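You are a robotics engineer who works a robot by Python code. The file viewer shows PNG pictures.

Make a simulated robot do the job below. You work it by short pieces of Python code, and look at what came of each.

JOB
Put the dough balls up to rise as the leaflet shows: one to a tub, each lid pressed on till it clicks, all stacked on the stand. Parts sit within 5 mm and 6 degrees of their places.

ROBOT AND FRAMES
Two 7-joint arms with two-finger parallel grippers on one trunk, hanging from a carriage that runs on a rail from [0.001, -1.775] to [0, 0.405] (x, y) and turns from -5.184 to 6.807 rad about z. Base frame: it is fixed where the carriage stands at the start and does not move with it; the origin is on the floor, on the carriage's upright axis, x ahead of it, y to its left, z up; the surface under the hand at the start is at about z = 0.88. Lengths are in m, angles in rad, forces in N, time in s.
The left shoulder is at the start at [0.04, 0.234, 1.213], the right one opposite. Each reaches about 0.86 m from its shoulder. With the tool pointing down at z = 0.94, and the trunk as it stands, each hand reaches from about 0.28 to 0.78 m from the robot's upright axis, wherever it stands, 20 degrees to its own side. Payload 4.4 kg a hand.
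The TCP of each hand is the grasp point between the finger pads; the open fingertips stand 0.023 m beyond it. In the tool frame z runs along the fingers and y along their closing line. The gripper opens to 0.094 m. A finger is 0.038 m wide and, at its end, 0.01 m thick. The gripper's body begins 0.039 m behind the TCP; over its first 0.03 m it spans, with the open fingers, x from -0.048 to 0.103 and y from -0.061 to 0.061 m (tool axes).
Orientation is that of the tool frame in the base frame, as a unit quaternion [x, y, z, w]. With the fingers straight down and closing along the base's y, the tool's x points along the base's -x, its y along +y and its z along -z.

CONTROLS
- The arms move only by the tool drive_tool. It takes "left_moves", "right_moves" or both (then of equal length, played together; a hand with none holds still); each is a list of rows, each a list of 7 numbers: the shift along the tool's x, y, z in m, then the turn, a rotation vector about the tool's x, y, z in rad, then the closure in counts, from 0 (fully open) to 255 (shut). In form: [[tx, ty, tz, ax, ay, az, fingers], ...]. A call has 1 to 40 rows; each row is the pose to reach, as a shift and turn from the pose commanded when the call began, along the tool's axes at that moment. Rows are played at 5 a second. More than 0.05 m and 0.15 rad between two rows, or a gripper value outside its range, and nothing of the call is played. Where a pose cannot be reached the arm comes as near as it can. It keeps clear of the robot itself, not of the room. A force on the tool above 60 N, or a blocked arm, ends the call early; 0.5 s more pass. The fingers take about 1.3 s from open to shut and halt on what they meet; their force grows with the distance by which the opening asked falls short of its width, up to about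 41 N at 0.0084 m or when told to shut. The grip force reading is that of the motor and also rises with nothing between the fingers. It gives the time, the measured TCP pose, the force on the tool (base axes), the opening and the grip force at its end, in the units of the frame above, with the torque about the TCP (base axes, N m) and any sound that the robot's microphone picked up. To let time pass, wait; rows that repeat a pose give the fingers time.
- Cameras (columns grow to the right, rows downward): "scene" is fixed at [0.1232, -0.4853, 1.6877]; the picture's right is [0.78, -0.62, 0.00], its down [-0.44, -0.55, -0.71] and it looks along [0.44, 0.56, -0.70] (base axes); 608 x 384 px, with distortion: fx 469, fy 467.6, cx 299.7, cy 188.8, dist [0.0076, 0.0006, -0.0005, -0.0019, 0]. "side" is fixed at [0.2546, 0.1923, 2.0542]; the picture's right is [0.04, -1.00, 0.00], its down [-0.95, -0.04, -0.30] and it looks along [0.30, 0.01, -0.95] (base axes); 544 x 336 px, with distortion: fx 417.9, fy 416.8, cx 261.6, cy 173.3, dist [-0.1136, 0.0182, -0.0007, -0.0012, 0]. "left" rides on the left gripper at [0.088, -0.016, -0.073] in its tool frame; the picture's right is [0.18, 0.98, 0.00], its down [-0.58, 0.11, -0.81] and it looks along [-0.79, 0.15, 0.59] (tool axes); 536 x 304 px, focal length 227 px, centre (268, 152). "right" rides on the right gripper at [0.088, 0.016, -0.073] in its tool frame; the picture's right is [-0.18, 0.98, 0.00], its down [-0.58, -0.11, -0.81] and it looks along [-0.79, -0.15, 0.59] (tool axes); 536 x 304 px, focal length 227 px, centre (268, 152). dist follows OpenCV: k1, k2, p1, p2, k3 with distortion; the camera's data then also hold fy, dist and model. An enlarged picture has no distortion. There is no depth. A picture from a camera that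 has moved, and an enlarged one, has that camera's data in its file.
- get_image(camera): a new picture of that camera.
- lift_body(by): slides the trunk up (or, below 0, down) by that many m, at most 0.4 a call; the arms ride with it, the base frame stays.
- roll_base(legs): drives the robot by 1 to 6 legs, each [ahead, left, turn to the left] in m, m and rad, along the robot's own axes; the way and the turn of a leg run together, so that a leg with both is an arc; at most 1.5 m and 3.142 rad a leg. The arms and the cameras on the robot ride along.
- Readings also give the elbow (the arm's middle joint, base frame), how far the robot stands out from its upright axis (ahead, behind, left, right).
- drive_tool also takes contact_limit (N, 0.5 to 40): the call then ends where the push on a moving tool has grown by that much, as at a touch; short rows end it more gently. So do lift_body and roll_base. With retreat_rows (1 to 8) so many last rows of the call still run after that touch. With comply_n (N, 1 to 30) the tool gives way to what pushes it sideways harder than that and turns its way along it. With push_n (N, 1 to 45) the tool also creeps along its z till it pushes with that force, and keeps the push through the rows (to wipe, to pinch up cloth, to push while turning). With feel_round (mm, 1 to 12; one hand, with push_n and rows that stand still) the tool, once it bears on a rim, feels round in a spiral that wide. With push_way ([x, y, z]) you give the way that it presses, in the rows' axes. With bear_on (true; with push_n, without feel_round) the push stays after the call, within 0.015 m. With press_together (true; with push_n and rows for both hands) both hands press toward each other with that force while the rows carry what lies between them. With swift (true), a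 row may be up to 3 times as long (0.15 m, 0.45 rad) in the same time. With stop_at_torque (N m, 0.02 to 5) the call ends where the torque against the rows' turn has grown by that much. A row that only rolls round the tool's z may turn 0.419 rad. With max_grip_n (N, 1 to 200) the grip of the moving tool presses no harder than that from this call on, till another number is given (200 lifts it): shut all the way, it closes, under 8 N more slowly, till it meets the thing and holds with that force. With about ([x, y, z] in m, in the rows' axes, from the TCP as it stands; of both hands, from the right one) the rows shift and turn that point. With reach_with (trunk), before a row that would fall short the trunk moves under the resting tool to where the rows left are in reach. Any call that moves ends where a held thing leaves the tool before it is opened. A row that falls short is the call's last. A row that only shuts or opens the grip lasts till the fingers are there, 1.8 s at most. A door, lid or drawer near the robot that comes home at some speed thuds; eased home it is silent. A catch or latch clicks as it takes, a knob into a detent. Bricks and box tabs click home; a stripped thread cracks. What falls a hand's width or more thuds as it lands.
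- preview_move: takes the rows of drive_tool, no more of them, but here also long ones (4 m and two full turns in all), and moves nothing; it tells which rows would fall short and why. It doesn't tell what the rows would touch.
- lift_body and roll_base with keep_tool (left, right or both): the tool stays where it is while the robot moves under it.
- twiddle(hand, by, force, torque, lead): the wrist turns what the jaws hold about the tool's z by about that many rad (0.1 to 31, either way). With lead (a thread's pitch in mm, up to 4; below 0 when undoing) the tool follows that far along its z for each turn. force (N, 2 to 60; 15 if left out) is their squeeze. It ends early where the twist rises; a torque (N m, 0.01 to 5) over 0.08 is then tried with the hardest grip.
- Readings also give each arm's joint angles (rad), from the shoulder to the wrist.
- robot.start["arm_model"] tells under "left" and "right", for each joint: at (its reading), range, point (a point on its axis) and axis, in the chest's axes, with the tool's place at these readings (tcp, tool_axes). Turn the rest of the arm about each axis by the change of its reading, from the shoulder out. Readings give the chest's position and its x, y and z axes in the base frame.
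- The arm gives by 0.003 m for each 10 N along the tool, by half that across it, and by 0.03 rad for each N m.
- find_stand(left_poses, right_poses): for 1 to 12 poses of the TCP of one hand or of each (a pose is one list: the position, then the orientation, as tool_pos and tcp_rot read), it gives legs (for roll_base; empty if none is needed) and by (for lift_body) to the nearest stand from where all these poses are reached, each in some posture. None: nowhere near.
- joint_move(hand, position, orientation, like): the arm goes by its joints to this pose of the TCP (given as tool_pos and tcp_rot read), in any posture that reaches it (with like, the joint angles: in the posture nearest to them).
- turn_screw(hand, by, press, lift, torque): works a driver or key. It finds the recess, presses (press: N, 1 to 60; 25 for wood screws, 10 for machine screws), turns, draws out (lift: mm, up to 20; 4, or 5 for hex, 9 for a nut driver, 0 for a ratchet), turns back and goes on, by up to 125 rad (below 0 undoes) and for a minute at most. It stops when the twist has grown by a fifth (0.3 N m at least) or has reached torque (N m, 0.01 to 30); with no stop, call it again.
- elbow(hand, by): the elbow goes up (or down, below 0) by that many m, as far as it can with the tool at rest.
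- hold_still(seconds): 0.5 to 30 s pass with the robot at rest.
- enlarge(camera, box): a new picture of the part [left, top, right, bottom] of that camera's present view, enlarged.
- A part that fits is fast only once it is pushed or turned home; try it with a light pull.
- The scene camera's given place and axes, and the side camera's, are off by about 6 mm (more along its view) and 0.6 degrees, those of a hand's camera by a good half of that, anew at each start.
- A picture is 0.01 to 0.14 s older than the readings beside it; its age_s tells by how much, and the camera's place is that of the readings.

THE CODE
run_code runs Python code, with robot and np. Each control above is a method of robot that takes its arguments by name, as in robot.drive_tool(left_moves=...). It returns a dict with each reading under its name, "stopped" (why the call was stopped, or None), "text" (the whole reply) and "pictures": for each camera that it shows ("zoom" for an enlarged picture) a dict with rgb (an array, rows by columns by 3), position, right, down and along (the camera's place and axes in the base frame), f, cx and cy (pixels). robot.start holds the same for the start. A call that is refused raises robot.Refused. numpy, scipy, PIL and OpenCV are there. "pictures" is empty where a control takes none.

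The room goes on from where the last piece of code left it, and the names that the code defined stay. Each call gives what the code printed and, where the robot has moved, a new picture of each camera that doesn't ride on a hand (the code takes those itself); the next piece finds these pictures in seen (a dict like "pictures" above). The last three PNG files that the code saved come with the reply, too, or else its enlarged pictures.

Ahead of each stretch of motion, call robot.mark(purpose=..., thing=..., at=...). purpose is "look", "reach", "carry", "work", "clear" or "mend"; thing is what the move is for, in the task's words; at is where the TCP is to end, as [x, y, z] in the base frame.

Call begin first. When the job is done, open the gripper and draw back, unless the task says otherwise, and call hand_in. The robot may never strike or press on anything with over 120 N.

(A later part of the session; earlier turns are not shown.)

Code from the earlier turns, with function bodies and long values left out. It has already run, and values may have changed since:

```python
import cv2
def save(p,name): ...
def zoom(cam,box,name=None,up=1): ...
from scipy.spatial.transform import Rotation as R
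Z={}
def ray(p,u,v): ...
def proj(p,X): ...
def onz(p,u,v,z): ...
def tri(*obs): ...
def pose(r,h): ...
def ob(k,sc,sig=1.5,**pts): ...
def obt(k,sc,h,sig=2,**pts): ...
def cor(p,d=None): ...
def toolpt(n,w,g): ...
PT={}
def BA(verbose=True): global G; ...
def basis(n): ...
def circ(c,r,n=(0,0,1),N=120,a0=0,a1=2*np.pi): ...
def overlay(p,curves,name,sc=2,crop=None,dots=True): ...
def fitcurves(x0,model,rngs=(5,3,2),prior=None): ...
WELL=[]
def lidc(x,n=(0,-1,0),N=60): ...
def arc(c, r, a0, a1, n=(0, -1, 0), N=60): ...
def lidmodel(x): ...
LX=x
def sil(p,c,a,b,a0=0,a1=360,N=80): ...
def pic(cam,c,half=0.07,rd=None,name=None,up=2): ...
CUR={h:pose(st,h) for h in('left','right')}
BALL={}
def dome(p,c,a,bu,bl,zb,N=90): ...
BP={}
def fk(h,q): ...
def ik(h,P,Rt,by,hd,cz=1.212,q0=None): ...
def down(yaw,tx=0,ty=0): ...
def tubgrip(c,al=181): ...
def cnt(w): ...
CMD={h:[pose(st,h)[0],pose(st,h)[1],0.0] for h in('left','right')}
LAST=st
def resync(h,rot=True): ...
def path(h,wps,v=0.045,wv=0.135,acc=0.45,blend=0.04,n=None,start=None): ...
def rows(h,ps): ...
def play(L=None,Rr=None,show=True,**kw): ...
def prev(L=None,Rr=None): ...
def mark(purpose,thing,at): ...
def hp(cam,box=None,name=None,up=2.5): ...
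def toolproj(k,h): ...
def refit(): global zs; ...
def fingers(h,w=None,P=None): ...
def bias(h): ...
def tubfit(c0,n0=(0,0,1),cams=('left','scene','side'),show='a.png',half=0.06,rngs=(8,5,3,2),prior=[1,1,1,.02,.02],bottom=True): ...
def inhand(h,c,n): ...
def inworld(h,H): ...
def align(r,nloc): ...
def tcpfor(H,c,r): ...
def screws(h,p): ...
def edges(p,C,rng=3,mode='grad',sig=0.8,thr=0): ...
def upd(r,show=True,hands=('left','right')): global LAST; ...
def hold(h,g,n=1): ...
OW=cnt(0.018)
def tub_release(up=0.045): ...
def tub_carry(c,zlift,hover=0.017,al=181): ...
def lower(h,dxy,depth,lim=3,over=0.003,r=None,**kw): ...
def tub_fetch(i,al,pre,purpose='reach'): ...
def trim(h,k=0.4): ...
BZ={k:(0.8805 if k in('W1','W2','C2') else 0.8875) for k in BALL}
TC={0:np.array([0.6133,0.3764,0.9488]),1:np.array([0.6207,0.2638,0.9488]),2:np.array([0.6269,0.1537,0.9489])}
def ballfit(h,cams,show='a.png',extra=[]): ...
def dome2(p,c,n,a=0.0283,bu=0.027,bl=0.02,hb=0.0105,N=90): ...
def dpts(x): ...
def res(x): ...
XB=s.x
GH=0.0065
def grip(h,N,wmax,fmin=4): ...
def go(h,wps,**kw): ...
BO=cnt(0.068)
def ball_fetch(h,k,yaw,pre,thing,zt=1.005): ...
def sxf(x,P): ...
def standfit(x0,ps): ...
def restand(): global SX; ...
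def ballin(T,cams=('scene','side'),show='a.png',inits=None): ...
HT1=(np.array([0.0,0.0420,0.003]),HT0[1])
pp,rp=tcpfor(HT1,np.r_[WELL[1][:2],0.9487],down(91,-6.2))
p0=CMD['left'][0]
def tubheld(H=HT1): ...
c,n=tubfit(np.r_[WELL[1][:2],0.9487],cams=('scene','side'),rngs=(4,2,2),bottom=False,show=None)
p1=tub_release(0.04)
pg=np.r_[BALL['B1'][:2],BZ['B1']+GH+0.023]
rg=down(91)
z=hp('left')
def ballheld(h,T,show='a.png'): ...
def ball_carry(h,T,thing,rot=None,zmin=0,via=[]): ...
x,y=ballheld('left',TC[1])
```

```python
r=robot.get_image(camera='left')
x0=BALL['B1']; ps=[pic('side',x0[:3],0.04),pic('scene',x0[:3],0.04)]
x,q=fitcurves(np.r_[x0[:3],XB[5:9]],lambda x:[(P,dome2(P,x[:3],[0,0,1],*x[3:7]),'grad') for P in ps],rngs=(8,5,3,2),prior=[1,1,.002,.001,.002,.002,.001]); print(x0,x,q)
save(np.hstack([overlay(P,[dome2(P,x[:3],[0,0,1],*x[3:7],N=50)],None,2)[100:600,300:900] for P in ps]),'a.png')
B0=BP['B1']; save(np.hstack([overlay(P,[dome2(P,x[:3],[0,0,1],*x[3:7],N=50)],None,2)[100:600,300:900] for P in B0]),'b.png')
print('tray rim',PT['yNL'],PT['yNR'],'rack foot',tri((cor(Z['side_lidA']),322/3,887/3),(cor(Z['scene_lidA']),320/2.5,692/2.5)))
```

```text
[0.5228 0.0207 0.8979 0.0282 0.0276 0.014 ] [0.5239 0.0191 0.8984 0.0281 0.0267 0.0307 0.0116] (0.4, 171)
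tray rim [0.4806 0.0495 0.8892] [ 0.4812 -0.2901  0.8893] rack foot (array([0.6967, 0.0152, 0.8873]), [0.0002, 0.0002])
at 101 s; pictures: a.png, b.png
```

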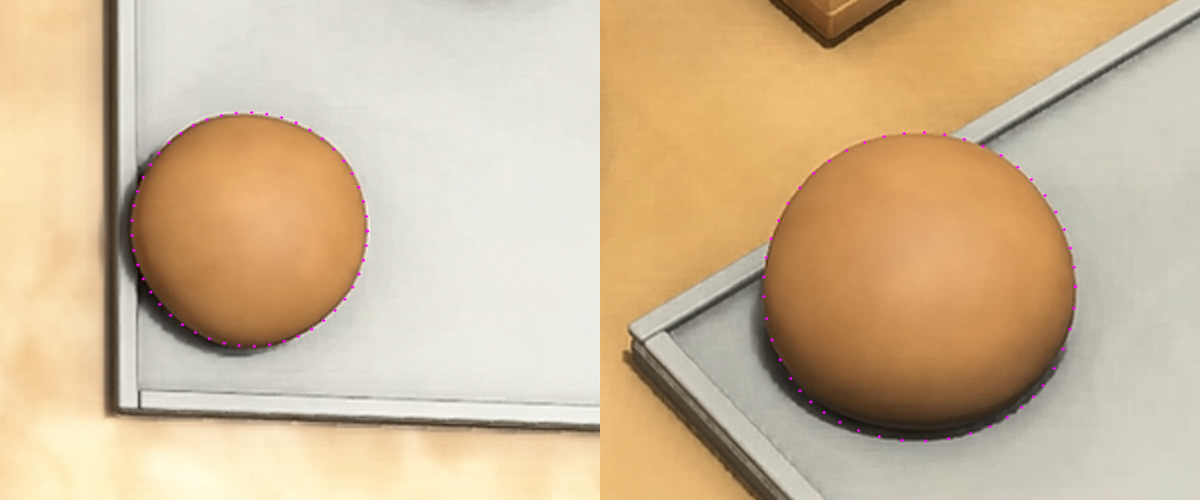

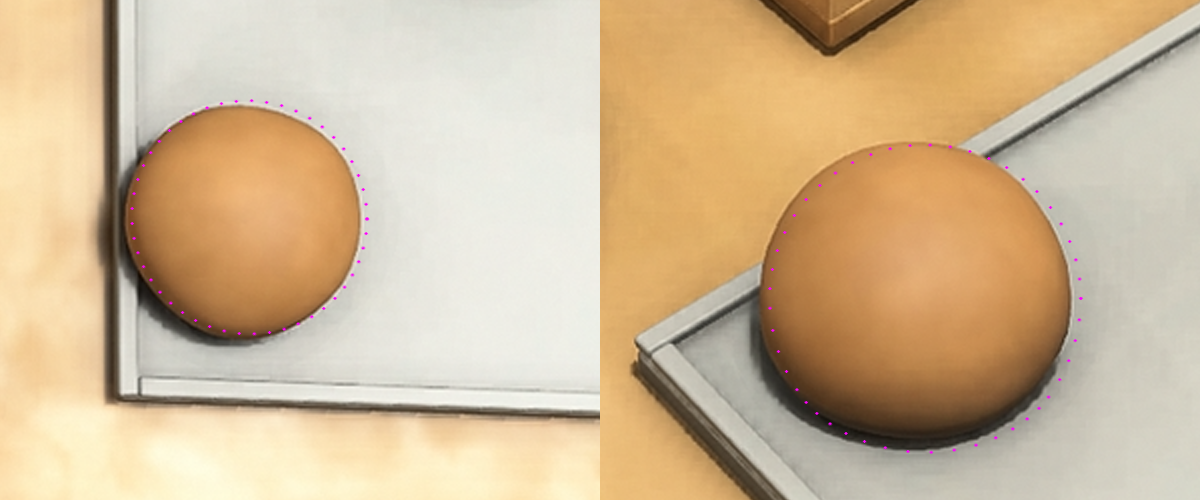

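```python
BALL['B1'][:2]=x[:2]; GH=0.004; BO=cnt(0.066)
CMD['left'][0]=CUR['left'][0].copy(); CMD['left'][1]=R.from_rotvec([-.004,-.005,.002])*down(91); CMD['left'][2]=cnt(0.01)
pg=np.r_[BALL['B1'][:2],0.8873+GH+0.023]; rg=down(91); mark('mend','wholemeal dough ball',pg)
go('left',[(np.r_[pg[:2],0.99],rg,BO,0.03),(pg+[0,0,0.04],rg,BO,0.025)],blend=0.02,max_grip_n=200); trim('left',0.7)
go('left',[(pg,rg,BO,0.015)]); grip('left',25,0.058)
def inball(h):
    t,r,w=CUR[h]; c0=t+r.apply([0,0,0.023+GH-0.0114]); P=hp(h); return P
A=inball('left')
go('left',[(pg+[0,0,.02],None,None,0.012)])
B=inball('left'); save(cv2.resize(np.hstack([A['rgb'][30:200,170:370],B['rgb'][30:200,170:370]]),None,fx=4,fy=4,interpolation=cv2.INTER_CUBIC),'a.png')
```

```text
t 103.0 stopped: -
  left [0.5222 0.0217 0.9546] err [-1.7  2.6  0.3] [ 1. -1.  2.] w 0.0662 grip 0.1 F [0.6, -0.3, 0.7] T [-0.01, 0.04, -0.04] elb [0.52 0.35 1.14]
t 104.3 stopped: -
  left [0.5241 0.0211 0.9141] err [ 0.2  2.  -0.2] [ 1. -1.  2.] w 0.0661 grip 0.1 F [0.6, 0.2, 0.5] T [0.02, 0.0, -0.01] elb [0.52 0.34 1.11]
grip 105.4 0.0532 23.2 0 [0.0, -0.3, 0.6]
t 106.7 stopped: -
  left [0.5235 0.0206 0.9344] err [-0.4  1.5  0.1] [0. 0. 2.] w 0.0532 grip 22.7 F [-0.4, 0.1, -0.2] T [0.04, 0.0, -0.03] elb [0.52 0.35 1.13]
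at 107 s; pictures: scene, side, a.png
```

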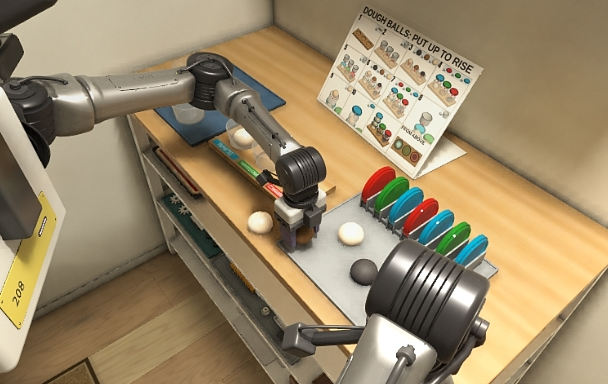

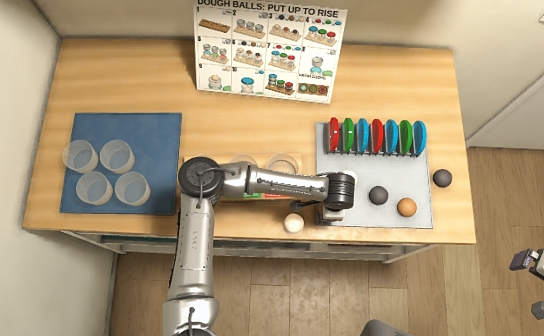

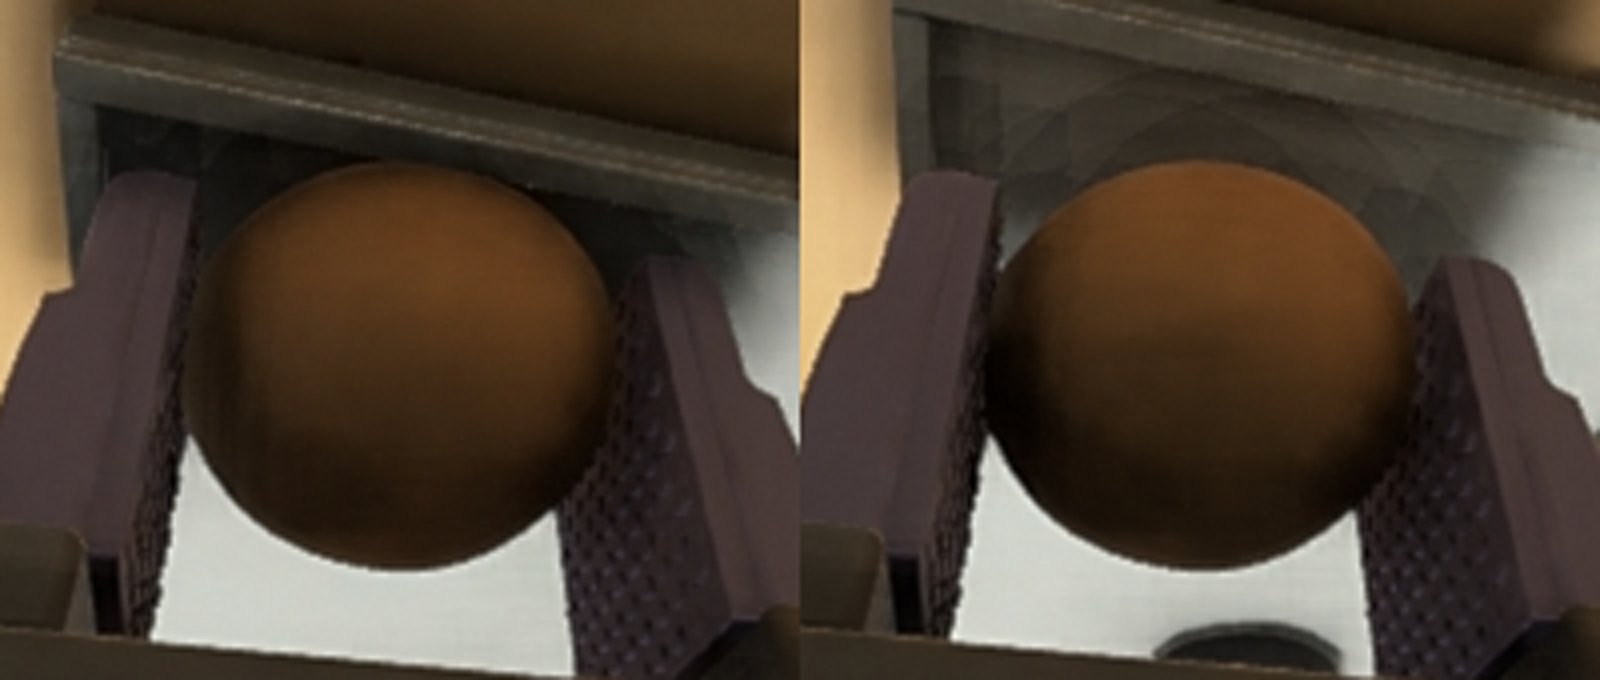

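```python
def ball_carry(h,T,thing,via,rot=None):
    ph=np.r_[T[:2],T[2]+0.023+0.003]; zt=ph[2]+0.016; mark('carry',thing,ph)
    return go(h,via+[(np.r_[T[:2],zt],rot,None,0.03),(ph,None,None,0.012)],blend=0.025)
trim('left',0.6)
r=ball_carry('left',TC[1],'wholemeal dough ball',[([0.53,0.06,0.975],None,None,0.03),([0.545,0.235,0.992],None,None,0.035)])
if not r['stopped']: x,y=ballheld('left',TC[1])
```

```text
t 109.5 stopped: -
  left [0.6201 0.2616 0.9746] err [ 0.1 -0.4 -0.2] [0. 0. 2.] w 0.0532 grip 23.1 F [0.2, -0.6, -1.0] T [-0.03, 0.04, 0.02] elb [0.46 0.54 1.18]
ball in hand [0.0013 0.001  0.0149] (0.24, 90) tub seen off by [0.3 2.2 0.1] (0.2, 60) ball-tub mm [ 0.8 -1.4 10.8]
at 110 s; pictures: scene, side, a.png
```

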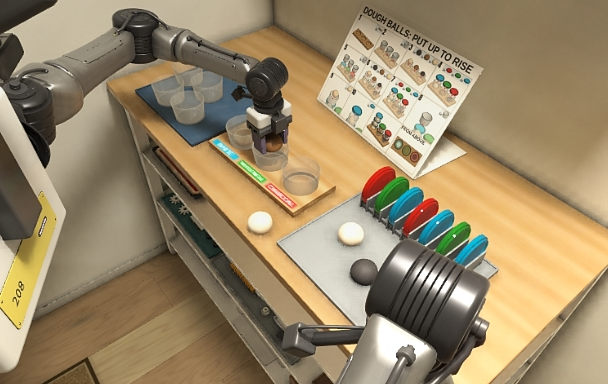

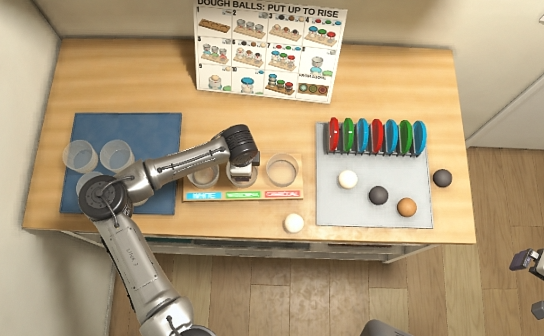

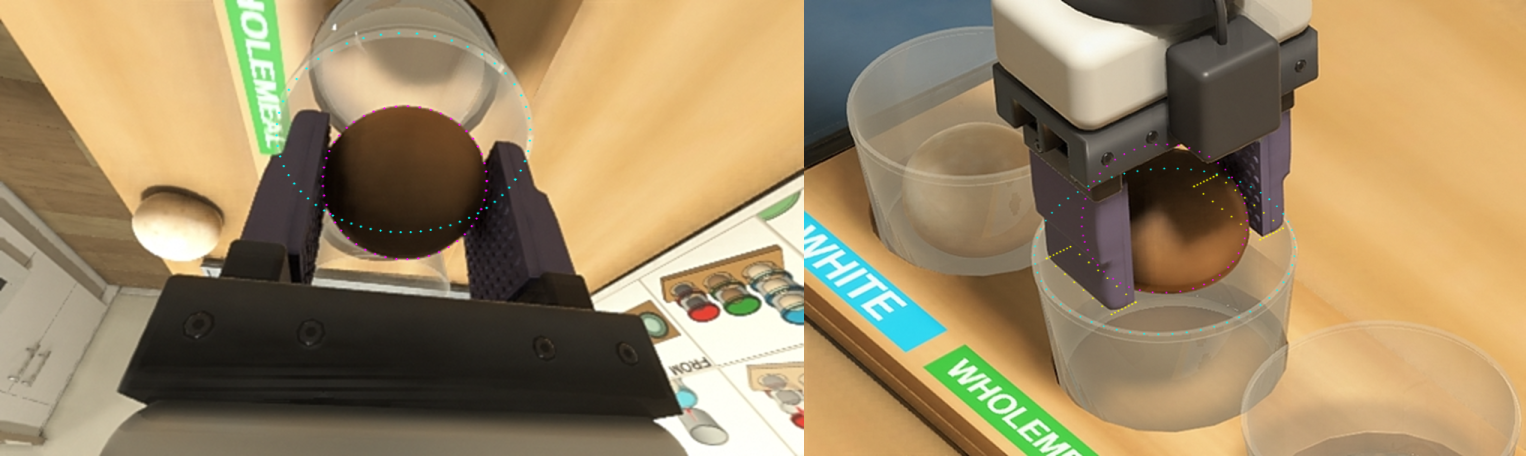

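```python
def ball_drop(h,T,dxy,thing,depth=0.006):
    p0,r0,_=CMD[h]; dz=CUR[h][0][2]-(T[2]+0.023-depth); w=CUR[h][2]; mark('carry',thing,p0-[0,0,dz])
    P=[(p0+[dxy[0],dxy[1],-dz*f],r0,255) for f in(0.2,0.6,1.0)]
    r=play(P,contact_limit=3.5) if h=='left' else play(None,P,contact_limit=3.5)
    p0=CMD[h][0]; mark('clear',thing,p0+[0,0,.025])
    P=hold(h,cnt(w+0.0038),2); r=play(P,max_grip_n=200) if h=='left' else play(None,P,max_grip_n=200)
    return r
ball_drop('left',TC[1],[-0.0003,0.0012],'wholemeal dough ball')
z=hp('left',None,'a.png',2); z=pic('scene',TC[1]-[0,0,.025],0.05,name='b.png',up=1.5)
```

```text
t 110.5 stopped: -
  left [0.6194 0.263  0.9668] err [-0.3 -0.2  0.8] [0. 0. 2.] w 0.0532 grip 23.6 F [-0.2, -0.5, -1.8] T [0.0, 0.01, -0.03] elb [0.46 0.54 1.17]
t 111.3 stopped: -
  left [0.6194 0.2629 0.9666] err [-0.3 -0.3  0.6] [0. 0. 2.] w 0.0554 grip 0.2 F [-0.5, -0.6, -0.7] T [0.0, -0.04, 0.01] elb [0.46 0.54 1.17]
at 111 s; pictures: scene, side, a.png, b.png
```

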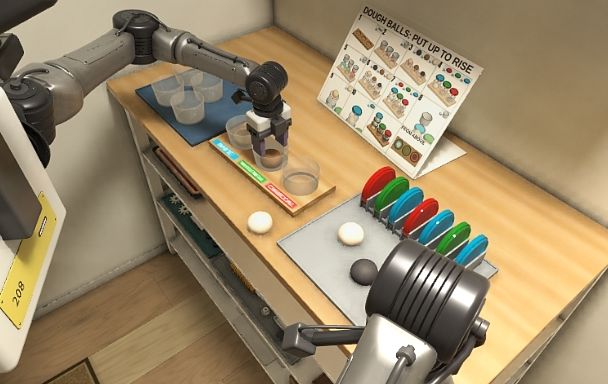

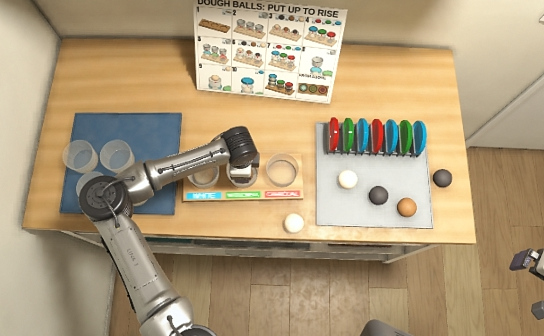

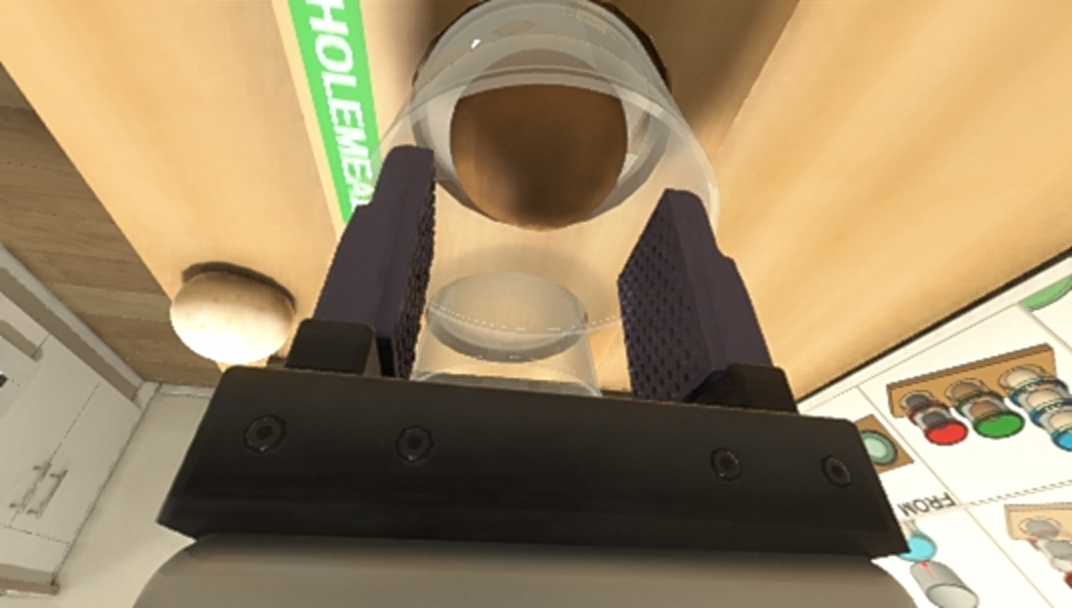

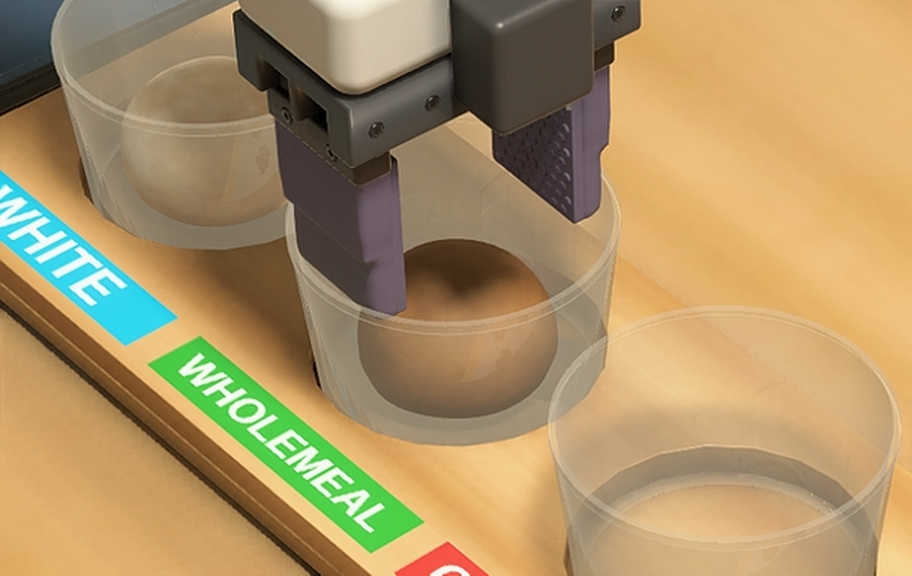

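```python
def rise_out(h,T):
    p0,r0,_=CMD[h]; P=hold(h,cnt(0.046)); r=play(P,show=False) if h=='left' else play(None,P,show=False); print('narrowed',CUR[h][2])
    assert CUR[h][2]<0.050
    go(h,[(p0+[0,0,.026],None,None,0.02)])
xb=ballin(TC[1],cams=('scene','left'),show='a.png')
rise_out('left',TC[1])
c,n=tubfit(TC[1],cams=('scene','left'),rngs=(4,3,2),bottom=False,show='b.png')
xb=ballin(c,cams=('scene','left'),show='a.png')
```

```text
ball [0.6203 0.2636 0.905 ] off centre mm [0.3 1.6] (0.63, 169)
narrowed 0.0458
t 113.0 stopped: -
  left [0.62   0.2626 0.9915] err [ 0.3 -0.6 -0.5] [-1. -1.  2.] w 0.0458 grip 0.1 F [-0.5, 0.0, 0.2] T [-0.03, 0.01, -0.04] elb [0.46 0.54 1.18]
tub rim [0.6207 0.2621 0.9482] tilt deg [-0.15  0.1 ] foot [0.6208 0.262  0.8907] (0.27, 193)
ball [0.6203 0.263  0.9054] off centre mm [-0.3  0.8] (0.44, 171)
at 113 s; pictures: scene, side, b.png, a.png
```

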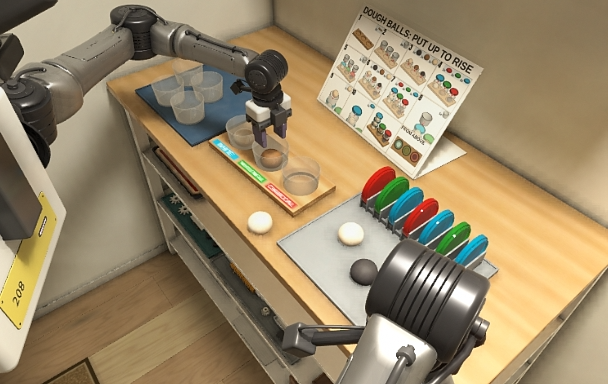

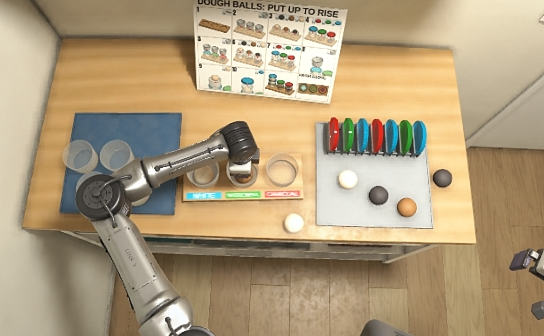

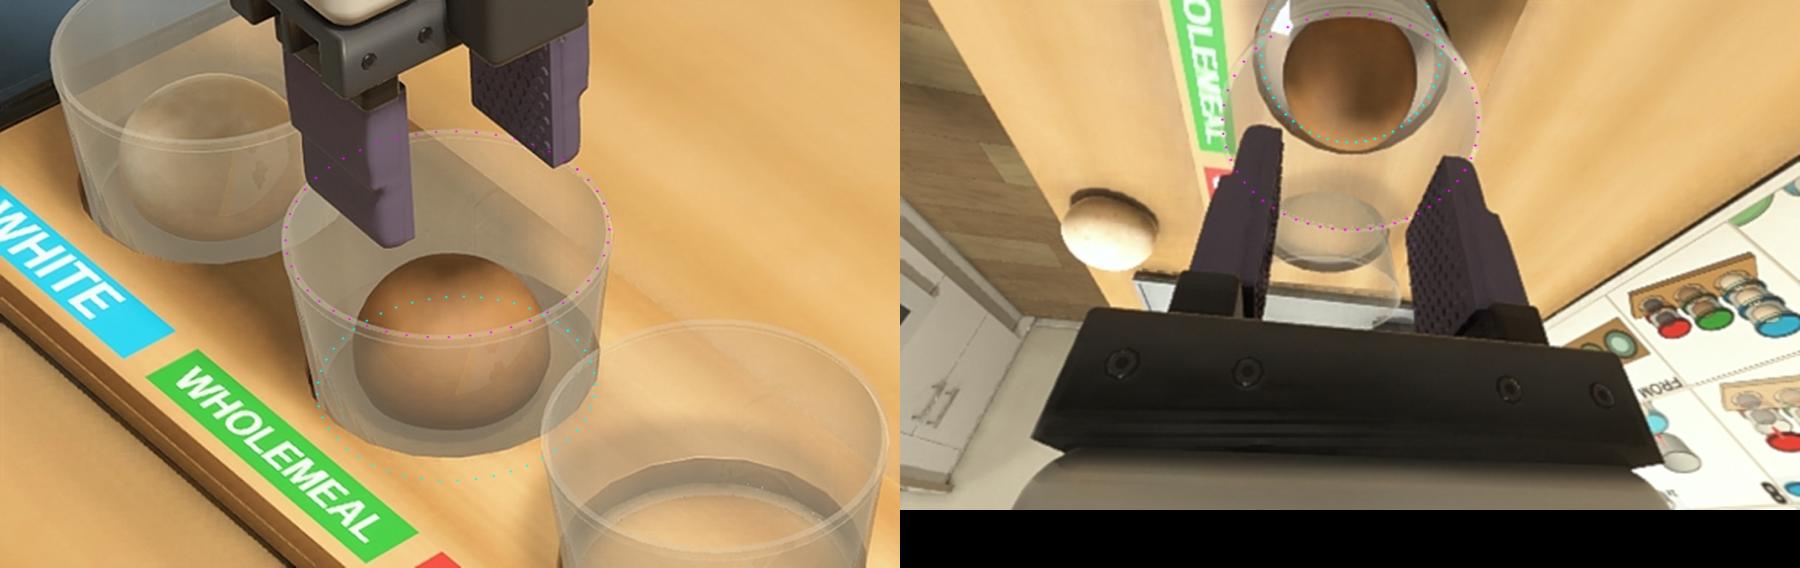

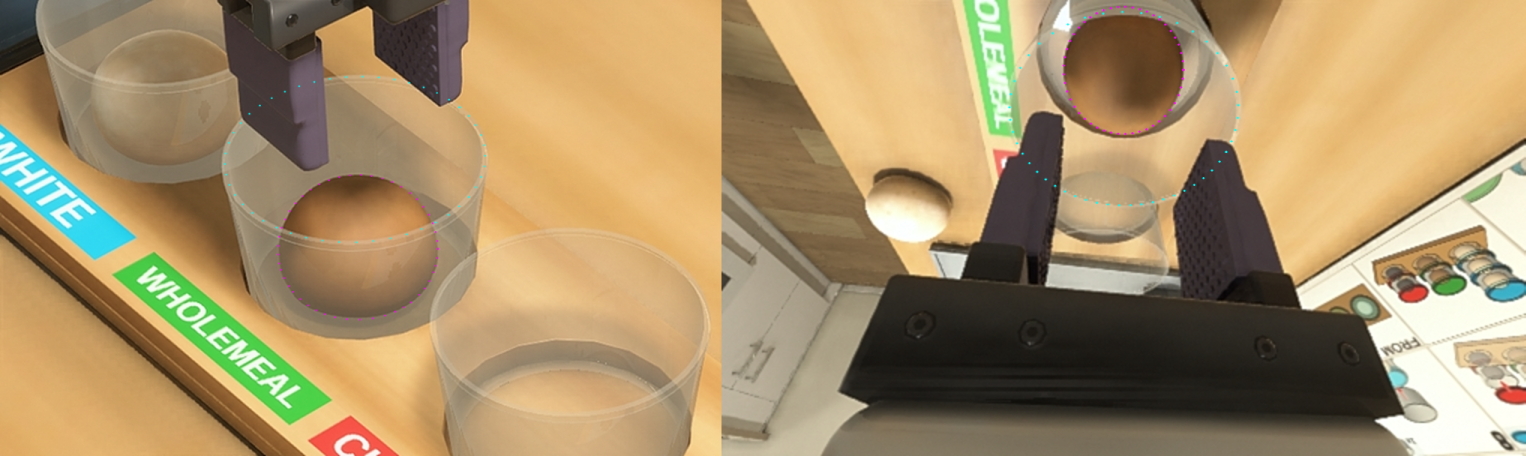

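```python
TC[1]=np.array([0.6205,0.2621,0.9488])
TC[2],n=tubfit(np.r_[WELL[2][:2],0.9487],cams=('scene','side'),rngs=(4,2,2),bottom=False,show=None)
def ball_fetch(h,k,yaw,pre,thing,zt=0.985):
    pg=np.r_[BALL[k][:2],BZ[k]+GH+0.023]; rg=down(yaw); mark('reach',thing,pg)
    go(h,pre+[(np.r_[pg[:2],zt],rg,BO),(pg+[0,0,0.03],rg,BO,0.025),(pg,rg,BO,0.015)],blend=0.03,max_grip_n=200)
    z=hp(h); x=BALL[k]; overlay(z,[dome2(z,x[:3],[0,0,1],*XB[5:9]),fingers(h)],'b.png',2)
    grip(h,25,0.058); assert 0.051<CUR[h][2]<0.058
trim('left')
ball_fetch('left','C1',91,[([0.59,0.1,1.0],None,None)],'charcoal dough ball')
trim('left')
r=ball_carry('left',TC[2],'charcoal dough ball',[(CMD['left'][0]+[0,0,.062],None,None,0.02),([0.6,0.06,0.992],None,None,0.035)])
if not r['stopped']: x,y=ballheld('left',TC[2])
```

```text
tub rim [0.6277 0.1503 0.9488] tilt deg [-0.08  0.02] foot [0.6278 0.1502 0.8913] (0.25, 237)
t 117.0 stopped: -
  left [ 0.571  -0.1282  0.9159] err [0.2 1.3 1.4] [ 1. -7. -3.] w 0.0656 grip 0.1 F [0.2, -0.7, 0.6] T [-0.01, 0.04, -0.01] elb [0.49 0.19 1.12]
grip 118.0 0.0543 24.2 0 [-0.2, 0.6, 0.0]
t 121.4 stopped: -
  left [0.6256 0.1503 0.9753] err [-2.1  0.   0.5] [ 3. -3. -3.] w 0.0543 grip 24.0 F [-0.5, -0.4, -0.8] T [0.0, -0.01, 0.02] elb [0.5  0.45 1.16]
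ball in hand [0.     0.0031 0.0154] (0.28, 82) tub seen off by [1.3 0.6 0.8] (0.19, 61) ball-tub mm [-0.3 -0.5 10.3]
at 121 s; pictures: scene, side, b.png, a.png
```

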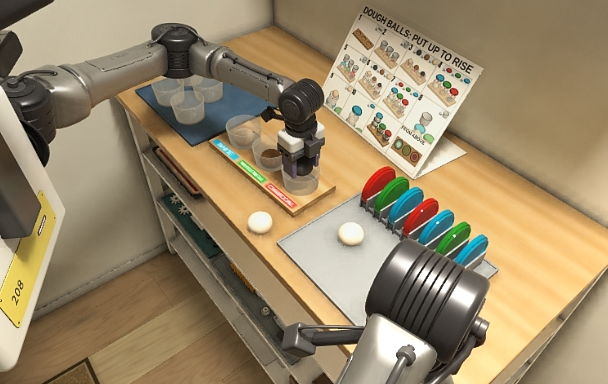

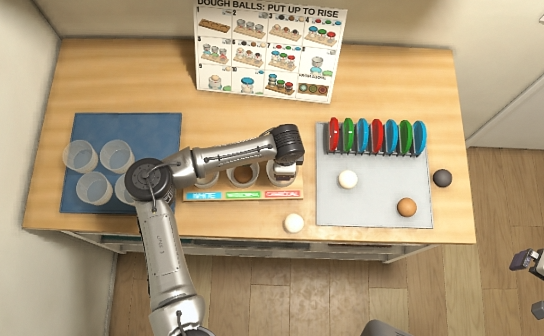

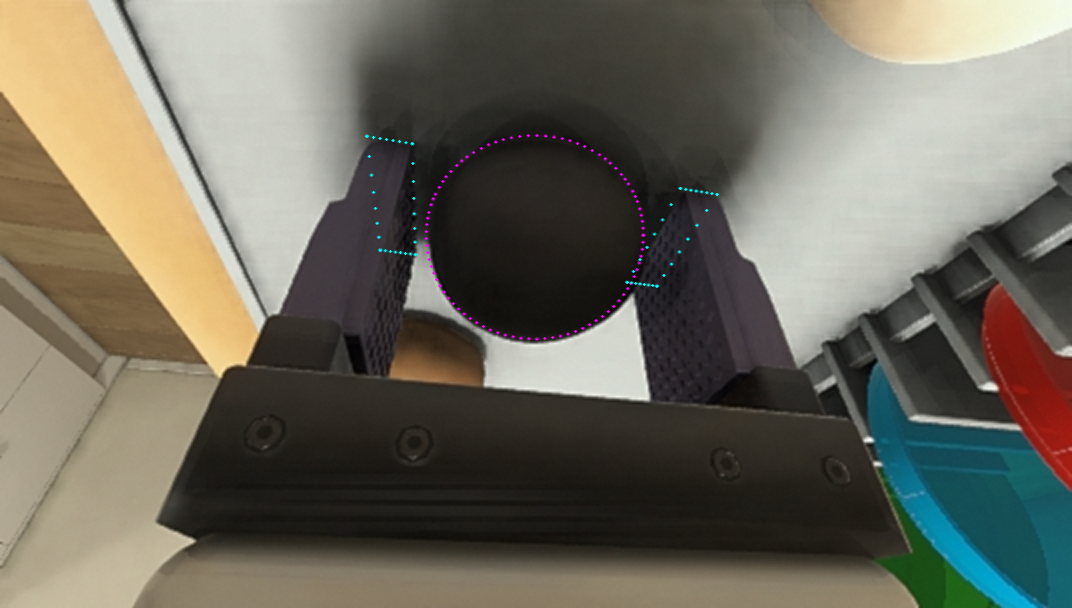

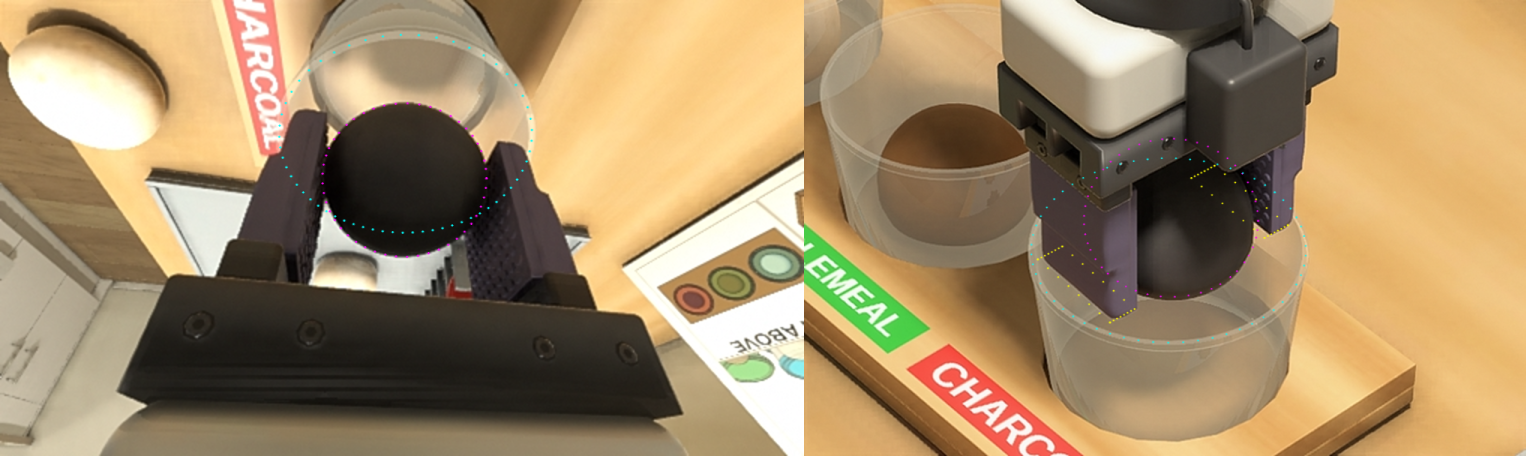

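```python
def ball_release(h,T,dxy,thing):
    p0,r0,_=CMD[h]; w=CUR[h][2]; dz=np.clip(CUR[h][0][2]-(T[2]+0.023+0.002),0,0.004); p1=p0+[dxy[0],dxy[1],-dz]; mark('carry',thing,p1)
    P=([(p1,r0,255)]*2 if np.linalg.norm(p1-p0)>0.0015 else [])
    if not P: p1=p0
    P+=[(p1,r0,cnt(w+0.005))]
    play(P) if h=='left' else play(None,P)
ball_release('left',TC[2],[0,0],'charcoal dough ball')
xb=ballin(TC[2],cams=('scene','left'),show='a.png')
def side_pose(phi,flip=False):
    z=np.array([np.cos(np.radians(phi)),np.sin(np.radians(phi)),0]); y=np.array([0,0,1. if flip else -1.]); return R.from_matrix(np.c_[np.cross(y,z),y,z])
q0=LAST['right_joint angles']
for flip,tl in((False,30),(True,45)):
  for phi in(30,50,70):
    rp=down(0,0,tl) if flip else down(180,0,-tl); zt=rp.apply([0,0,1]); L=np.array([0.56,0.06,1.04]); rh=side_pose(phi,flip)
    pk=np.array([0.7405,-0.08,0.9375])-zt*0.047; ph=L-rh.apply([0,0,0.047])
    P=path('right',[(pk+[0,0,.08],None,None),(ph,rh,None)],start=(pk,rp,255)); q=np.array(q0); q[6]-=3 if flip else 0; Q=[]
    for p,r_,g in [(pk,rp,0)]*3+P: q,e,d,el=ik('right',p,r_,0.18,0,cz=1.26,q0=q); Q.append(q)
    Q=np.array(Q[2:]); print(flip,phi,len(P),'start',Q[0].round(2),'end',Q[-1].round(2),'min|j6|',np.abs(Q[:,5]).min().round(2),'max step',np.abs(np.diff(Q,axis=0)).max().round(2),e,el)
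```

```text
t 122.2 stopped: -
  left [0.6256 0.1501 0.9753] err [-2.1 -0.2  0.5] [ 3. -3. -3.] w 0.0592 grip 0.0 F [0.5, -0.4, 0.3] T [0.0, -0.03, 0.01] elb [0.5  0.45 1.16]
ball [0.6268 0.15   0.9057] off centre mm [-0.9 -0.3] (0.82, 152)
False 30 20 start [ 1.21  0.58 -1.33  1.2   0.95 -1.08  0.68] end [ 1.12  0.92 -1.73  2.1  -0.8  -0.8   0.4 ] min|j6| 0.8 max step 0.12 0.0 [ 0.2657 -0.3323  1.146 ]
False 50 21 start [ 1.21  0.58 -1.33  1.2   0.95 -1.08  0.68] end [ 0.57  0.89 -0.93  1.95 -1.09  0.02  0.48] min|j6| 0.02 max step 0.16 0.0 [ 0.1933 -0.3297  1.0553]
False 70 23 start [ 1.21  0.58 -1.33  1.2   0.95 -1.08  0.68] end [ 0.68  0.86 -0.94  1.72 -0.49  0.54 -0.06] min|j6| 0.01 max step 0.11 0.0 [ 0.2202 -0.3214  1.0665]
True 30 19 start [ 1.11  0.67 -1.32  1.38  0.62 -0.91 -2.21] end [ 1.11  0.92 -1.71  2.1  -0.8  -0.79 -2.75] min|j6| 0.79 max step 0.11 0.0 [ 0.2637 -0.3327  1.1431]
True 50 20 start [ 1.11  0.67 -1.32  1.38  0.62 -0.91 -2.21] end [ 0.55  0.88 -0.91  1.95 -1.32  0.03 -2.43] min|j6| 0.03 max step 0.19 0.0 [ 0.1915 -0.328   1.0517]
True 70 22 start [ 1.11  0.67 -1.32  1.38  0.62 -0.91 -2.21] end [ 0.54  0.77 -0.7   1.72 -0.79  0.63 -2.98] min|j6| 0.03 max step 0.12 0.0 [ 0.2056 -0.2999  1.0287]
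at 122 s; pictures: scene, side, a.png
```

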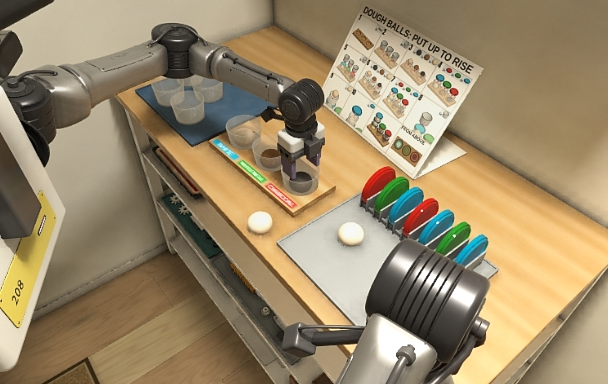

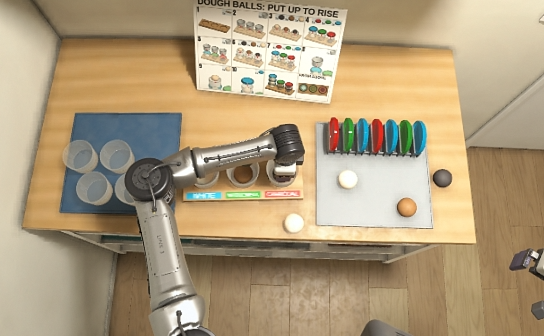

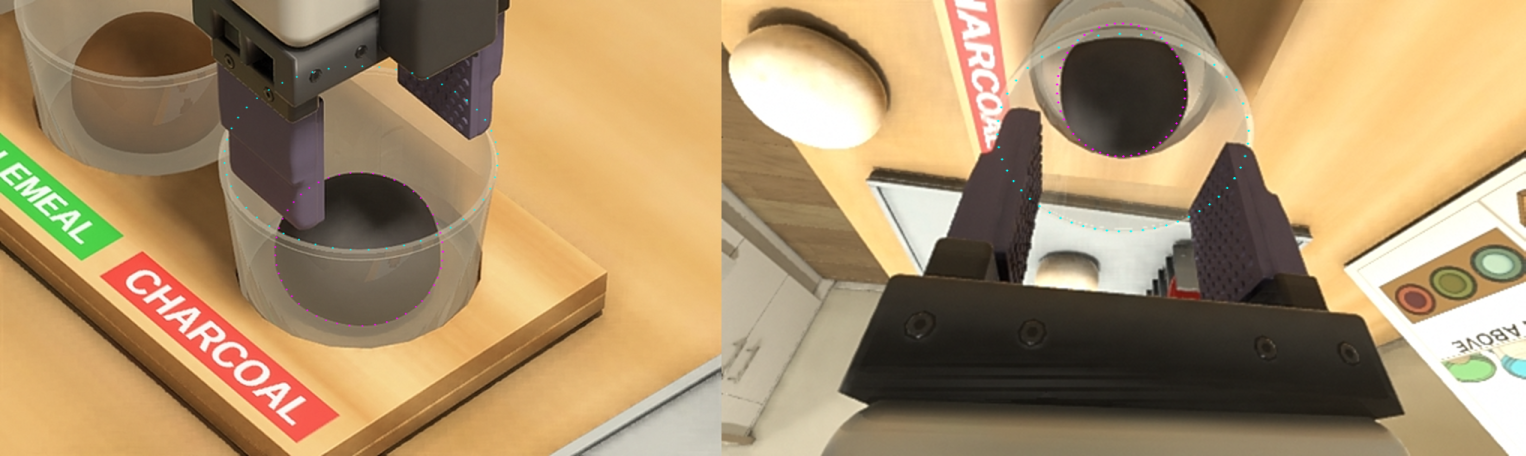

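```python
mark('clear','charcoal dough ball',CMD['left'][0]+[0,0,.04])
r=robot.lift_body(by=0.04); upd(r,False); print(r['stopped'],CUR['left'][0],r['chest position'])
mark('reach','blue lid',[0.54,-0.09,1.24])
r=robot.roll_base(legs=[[0,0,0.586],[0.0012,0.03,0]],keep_tool='left'); upd(r,False); print(r['text'])
for h in('left','right'): resync(h)
```

```text
None [0.6271 0.1506 1.0151] [0.0001, 0.1417, 1.2521]
t: 129.8
left_tool_pos: [0.6268, 0.1509, 1.0151]
left_tcp_rot: [0.703, 0.712, 0.001, -0.001]
left_wrist_force: [0.3, 0.8, -0.6]
left_torque: [0.0, 0.01, -0.01]
left_gripper_width: 0.0592
left_gripper_force: 0.0
left_joint angles: [1.419, -0.01, -1.515, 0.934, 1.414, -1.527, -0.656]
left_elbow: [0.4027, 0.388, 1.194]
right_tool_pos: [0.5648, -0.091, 1.2425]
right_tcp_rot: [-0.02, 1.0, 0.0, -0.001]
right_wrist_force: [0.4, 0.0, -0.1]
right_torque: [0.0, 0.01, 0.0]
right_gripper_width: 0.0939
right_gripper_force: 0.1
right_joint angles: [1.574, 0.771, -1.127, 1.578, 1.576, -2.018, 0.808]
right_elbow: [0.3455, -0.2907, 1.2661]
trunk travel left (down, up): [-0.387, 0.383]
robot x, y, heading: [0.0006, 0.1705, 0.043]
stands out: [0.68, 0.094, 0.292, 0.557]
chest position: [-0.0004, 0.1703, 1.2492]
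chest axes: [[0.9992, 0.0402, 0.0], [-0.0402, 0.9992, 0.0001], [0.0, -0.0001, 1.0]]
at 130 s; pictures: scene, side
```

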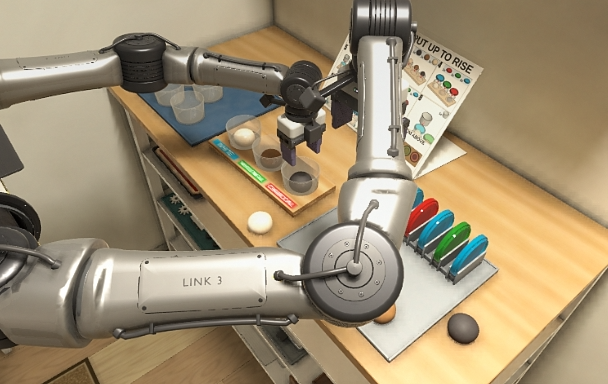

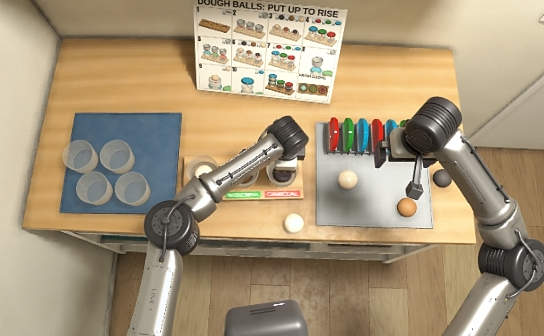

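```python
for i in range(3):
    TC[i],n=tubfit(TC[i],cams=('scene',),rngs=(4,2,2),bottom=False,show=None,prior=[1,1,.0001,.001,.001])
LX,q=fitcurves(LX,lidmodel,rngs=(4,3,2,1.5),prior=[1,1,1,1,1,1,1,.01,.01]); print(LX,q)
LIDC=[np.array(LX[:3])+[0,-0.04205*i,0] for i in range(7)]
ln=np.array([0,-1,LX[8]]); ln/=np.linalg.norm(ln)
RP=down(180,0,-30); RW=cnt(0.028)
def lidpick(i): return LIDC[i]+ln*0.0068-RP.apply([0,0,0.047])+[0,-0.001,0]
LH=np.array([0.56,0.07,1.03]); RH=side_pose(30); LR=down(45); LWAIT=np.array([0.575,0.22,1.10])
pk=lidpick(0); back=-RP.apply([0,0,1])
PR=path('right',[(pk+back*0.11,RP,RW),(pk+back*0.04,RP,RW,0.025)],blend=0.04); PL=path('left',[(LWAIT,LR,0)])
prev(PL,PR); mark('reach','red lid',pk)
play(PL,PR,max_grip_n=200)
def lidcurves(c,n): n=np.array(n)/np.linalg.norm(n); return [circ(c,0.0495,n,70),circ(c+n*0.0087,0.0495,n,70),circ(c+n*0.0136,0.045,n,70)]
z=hp('right'); overlay(z,lidcurves(LIDC[0],ln)+[fingers('right')]+[np.vstack(lidcurves(LIDC[1],ln))],'a.png',2.5);
```

```text
tub rim [0.6139 0.3732 0.9492] tilt deg [0.01 0.01] foot [0.6139 0.3732 0.8917] (0.23, 104)
tub rim [0.6203 0.2615 0.9488] tilt deg [-0.01 -0.02] foot [0.6203 0.2615 0.8913] (0.03, 91)
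tub rim [0.6265 0.1502 0.9488] tilt deg [-0.01 -0.  ] foot [0.6265 0.1502 0.8913] (0.25, 113)
[ 0.7408  0.0114  0.9374  0.0494  0.0086  0.0135  0.0452 -0.0006 -0.0235] (0.24, 684)
10 rows: every row is in reach
t 132.3 stopped: -
  left [0.5755 0.2202 1.0987] err [ 0.5  0.2 -1.3] [-1. -3.  5.] w 0.0932 grip 0.1 F [0.5, -1.0, -0.2] T [-0.02, -0.03, 0.03] elb [0.4  0.49 1.24]
  right [0.6978 0.0036 1.0122] err [ 0.5 -0.  -0.4] [-0. -5.  0.] w 0.0284 grip 0.0 F [0.7, -0.2, -0.3] T [0.01, 0.01, 0.01] elb [ 0.38 -0.22  1.17]
at 132 s; pictures: scene, side, a.png
```

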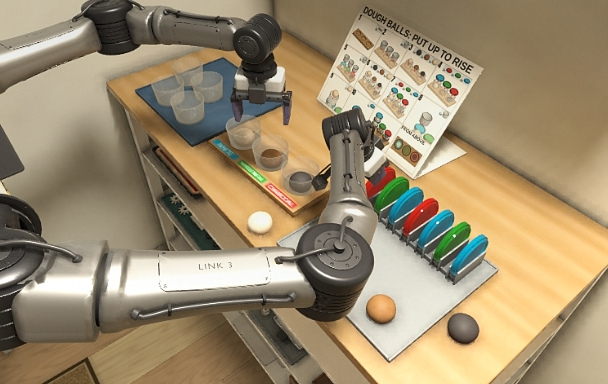

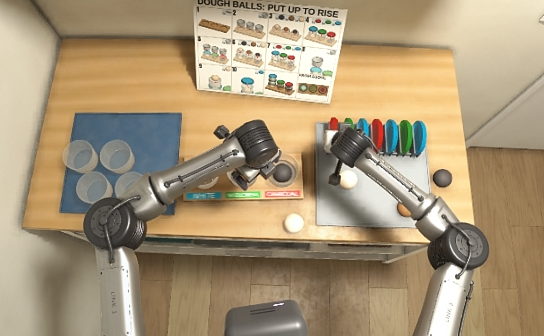

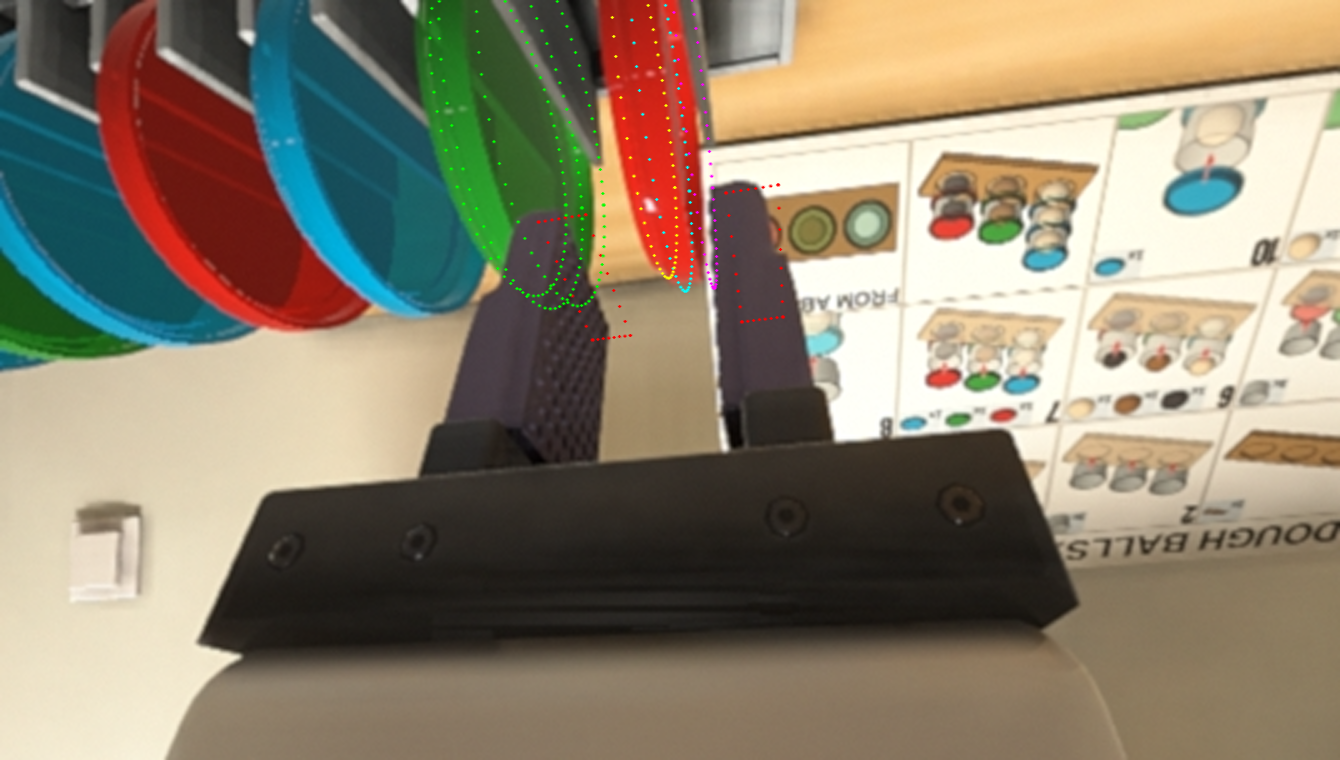

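```python
def relcam(p,h):
    t,r,w=p['rd'][h]; M=np.c_[p['right'],p['down'],p['along']]; return r.inv().apply(np.array(p['position'])-t),r.inv()*R.from_matrix(M)
for k,p in [(k,Z[k]) for k in('left_0','left_1','left_2','left_3','left_b','right_0')]+[('now',z),('now2',hp('right')),('nowL',hp('left'))]:
    a,b=relcam(p,p['cam']); print(k,a,b.as_rotvec(),p['position'],p['age_s'])
print(CUR['right'],CUR['left'])
```

```text
left_0 [ 0.0876 -0.0167 -0.0727] [-0.7775 -0.6469  1.2767] [0.247  0.4714 1.2177] 0.023
left_1 [ 0.0874 -0.0161 -0.073 ] [-0.777  -0.6462  1.2759] [0.4557 0.4164 1.2187] 0.03
left_2 [ 0.0872 -0.0158 -0.0721] [-0.7788 -0.644   1.274 ] [0.676  0.7747 1.0515] 0.031
left_3 [ 0.0891 -0.016  -0.0727] [-0.7801 -0.6473  1.2776] [0.5442 0.4636 1.0367] 0.029
left_b [ 0.0888 -0.0175 -0.0721] [-0.7773 -0.6421  1.2759] [0.6425 0.4284 1.0833] 0.024
right_0 [ 0.0857  0.0183 -0.0748] [-0.6769 -0.8148  1.6097] [ 0.4678 -0.2669  1.2767] 0.025
now [ 0.0874  0.0144 -0.0729] [-0.6752 -0.8141  1.6117] [0.5856 0.018  1.0311] 0.026
now2 [ 0.0874  0.0144 -0.0729] [-0.6752 -0.8141  1.6117] [0.5856 0.018  1.0311] 0.026
nowL [ 0.0868 -0.0155 -0.0723] [-0.7782 -0.6462  1.2792] [0.6254 0.2929 1.1711] 0.023
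(array([0.6978, 0.0036, 1.0122]), Rotation.from_matrix(array([[-0.8637,  0.    ,  0.5041],
                            [ 0.    ,  1.    ,  0.    ],
                            [-0.5041,  0.    , -0.8637]])), 0.0284) (array([0.5755, 0.2202, 1.0987]), Rotation.from_matrix(array([[ 0.7036,  0.7106,  0.0026],
                            [ 0.7106, -0.7036, -0.0011],
                            [ 0.0011,  0.0026, -1.    ]])), 0.0932)
at 132 s; pictures: none, as the robot has not moved
```

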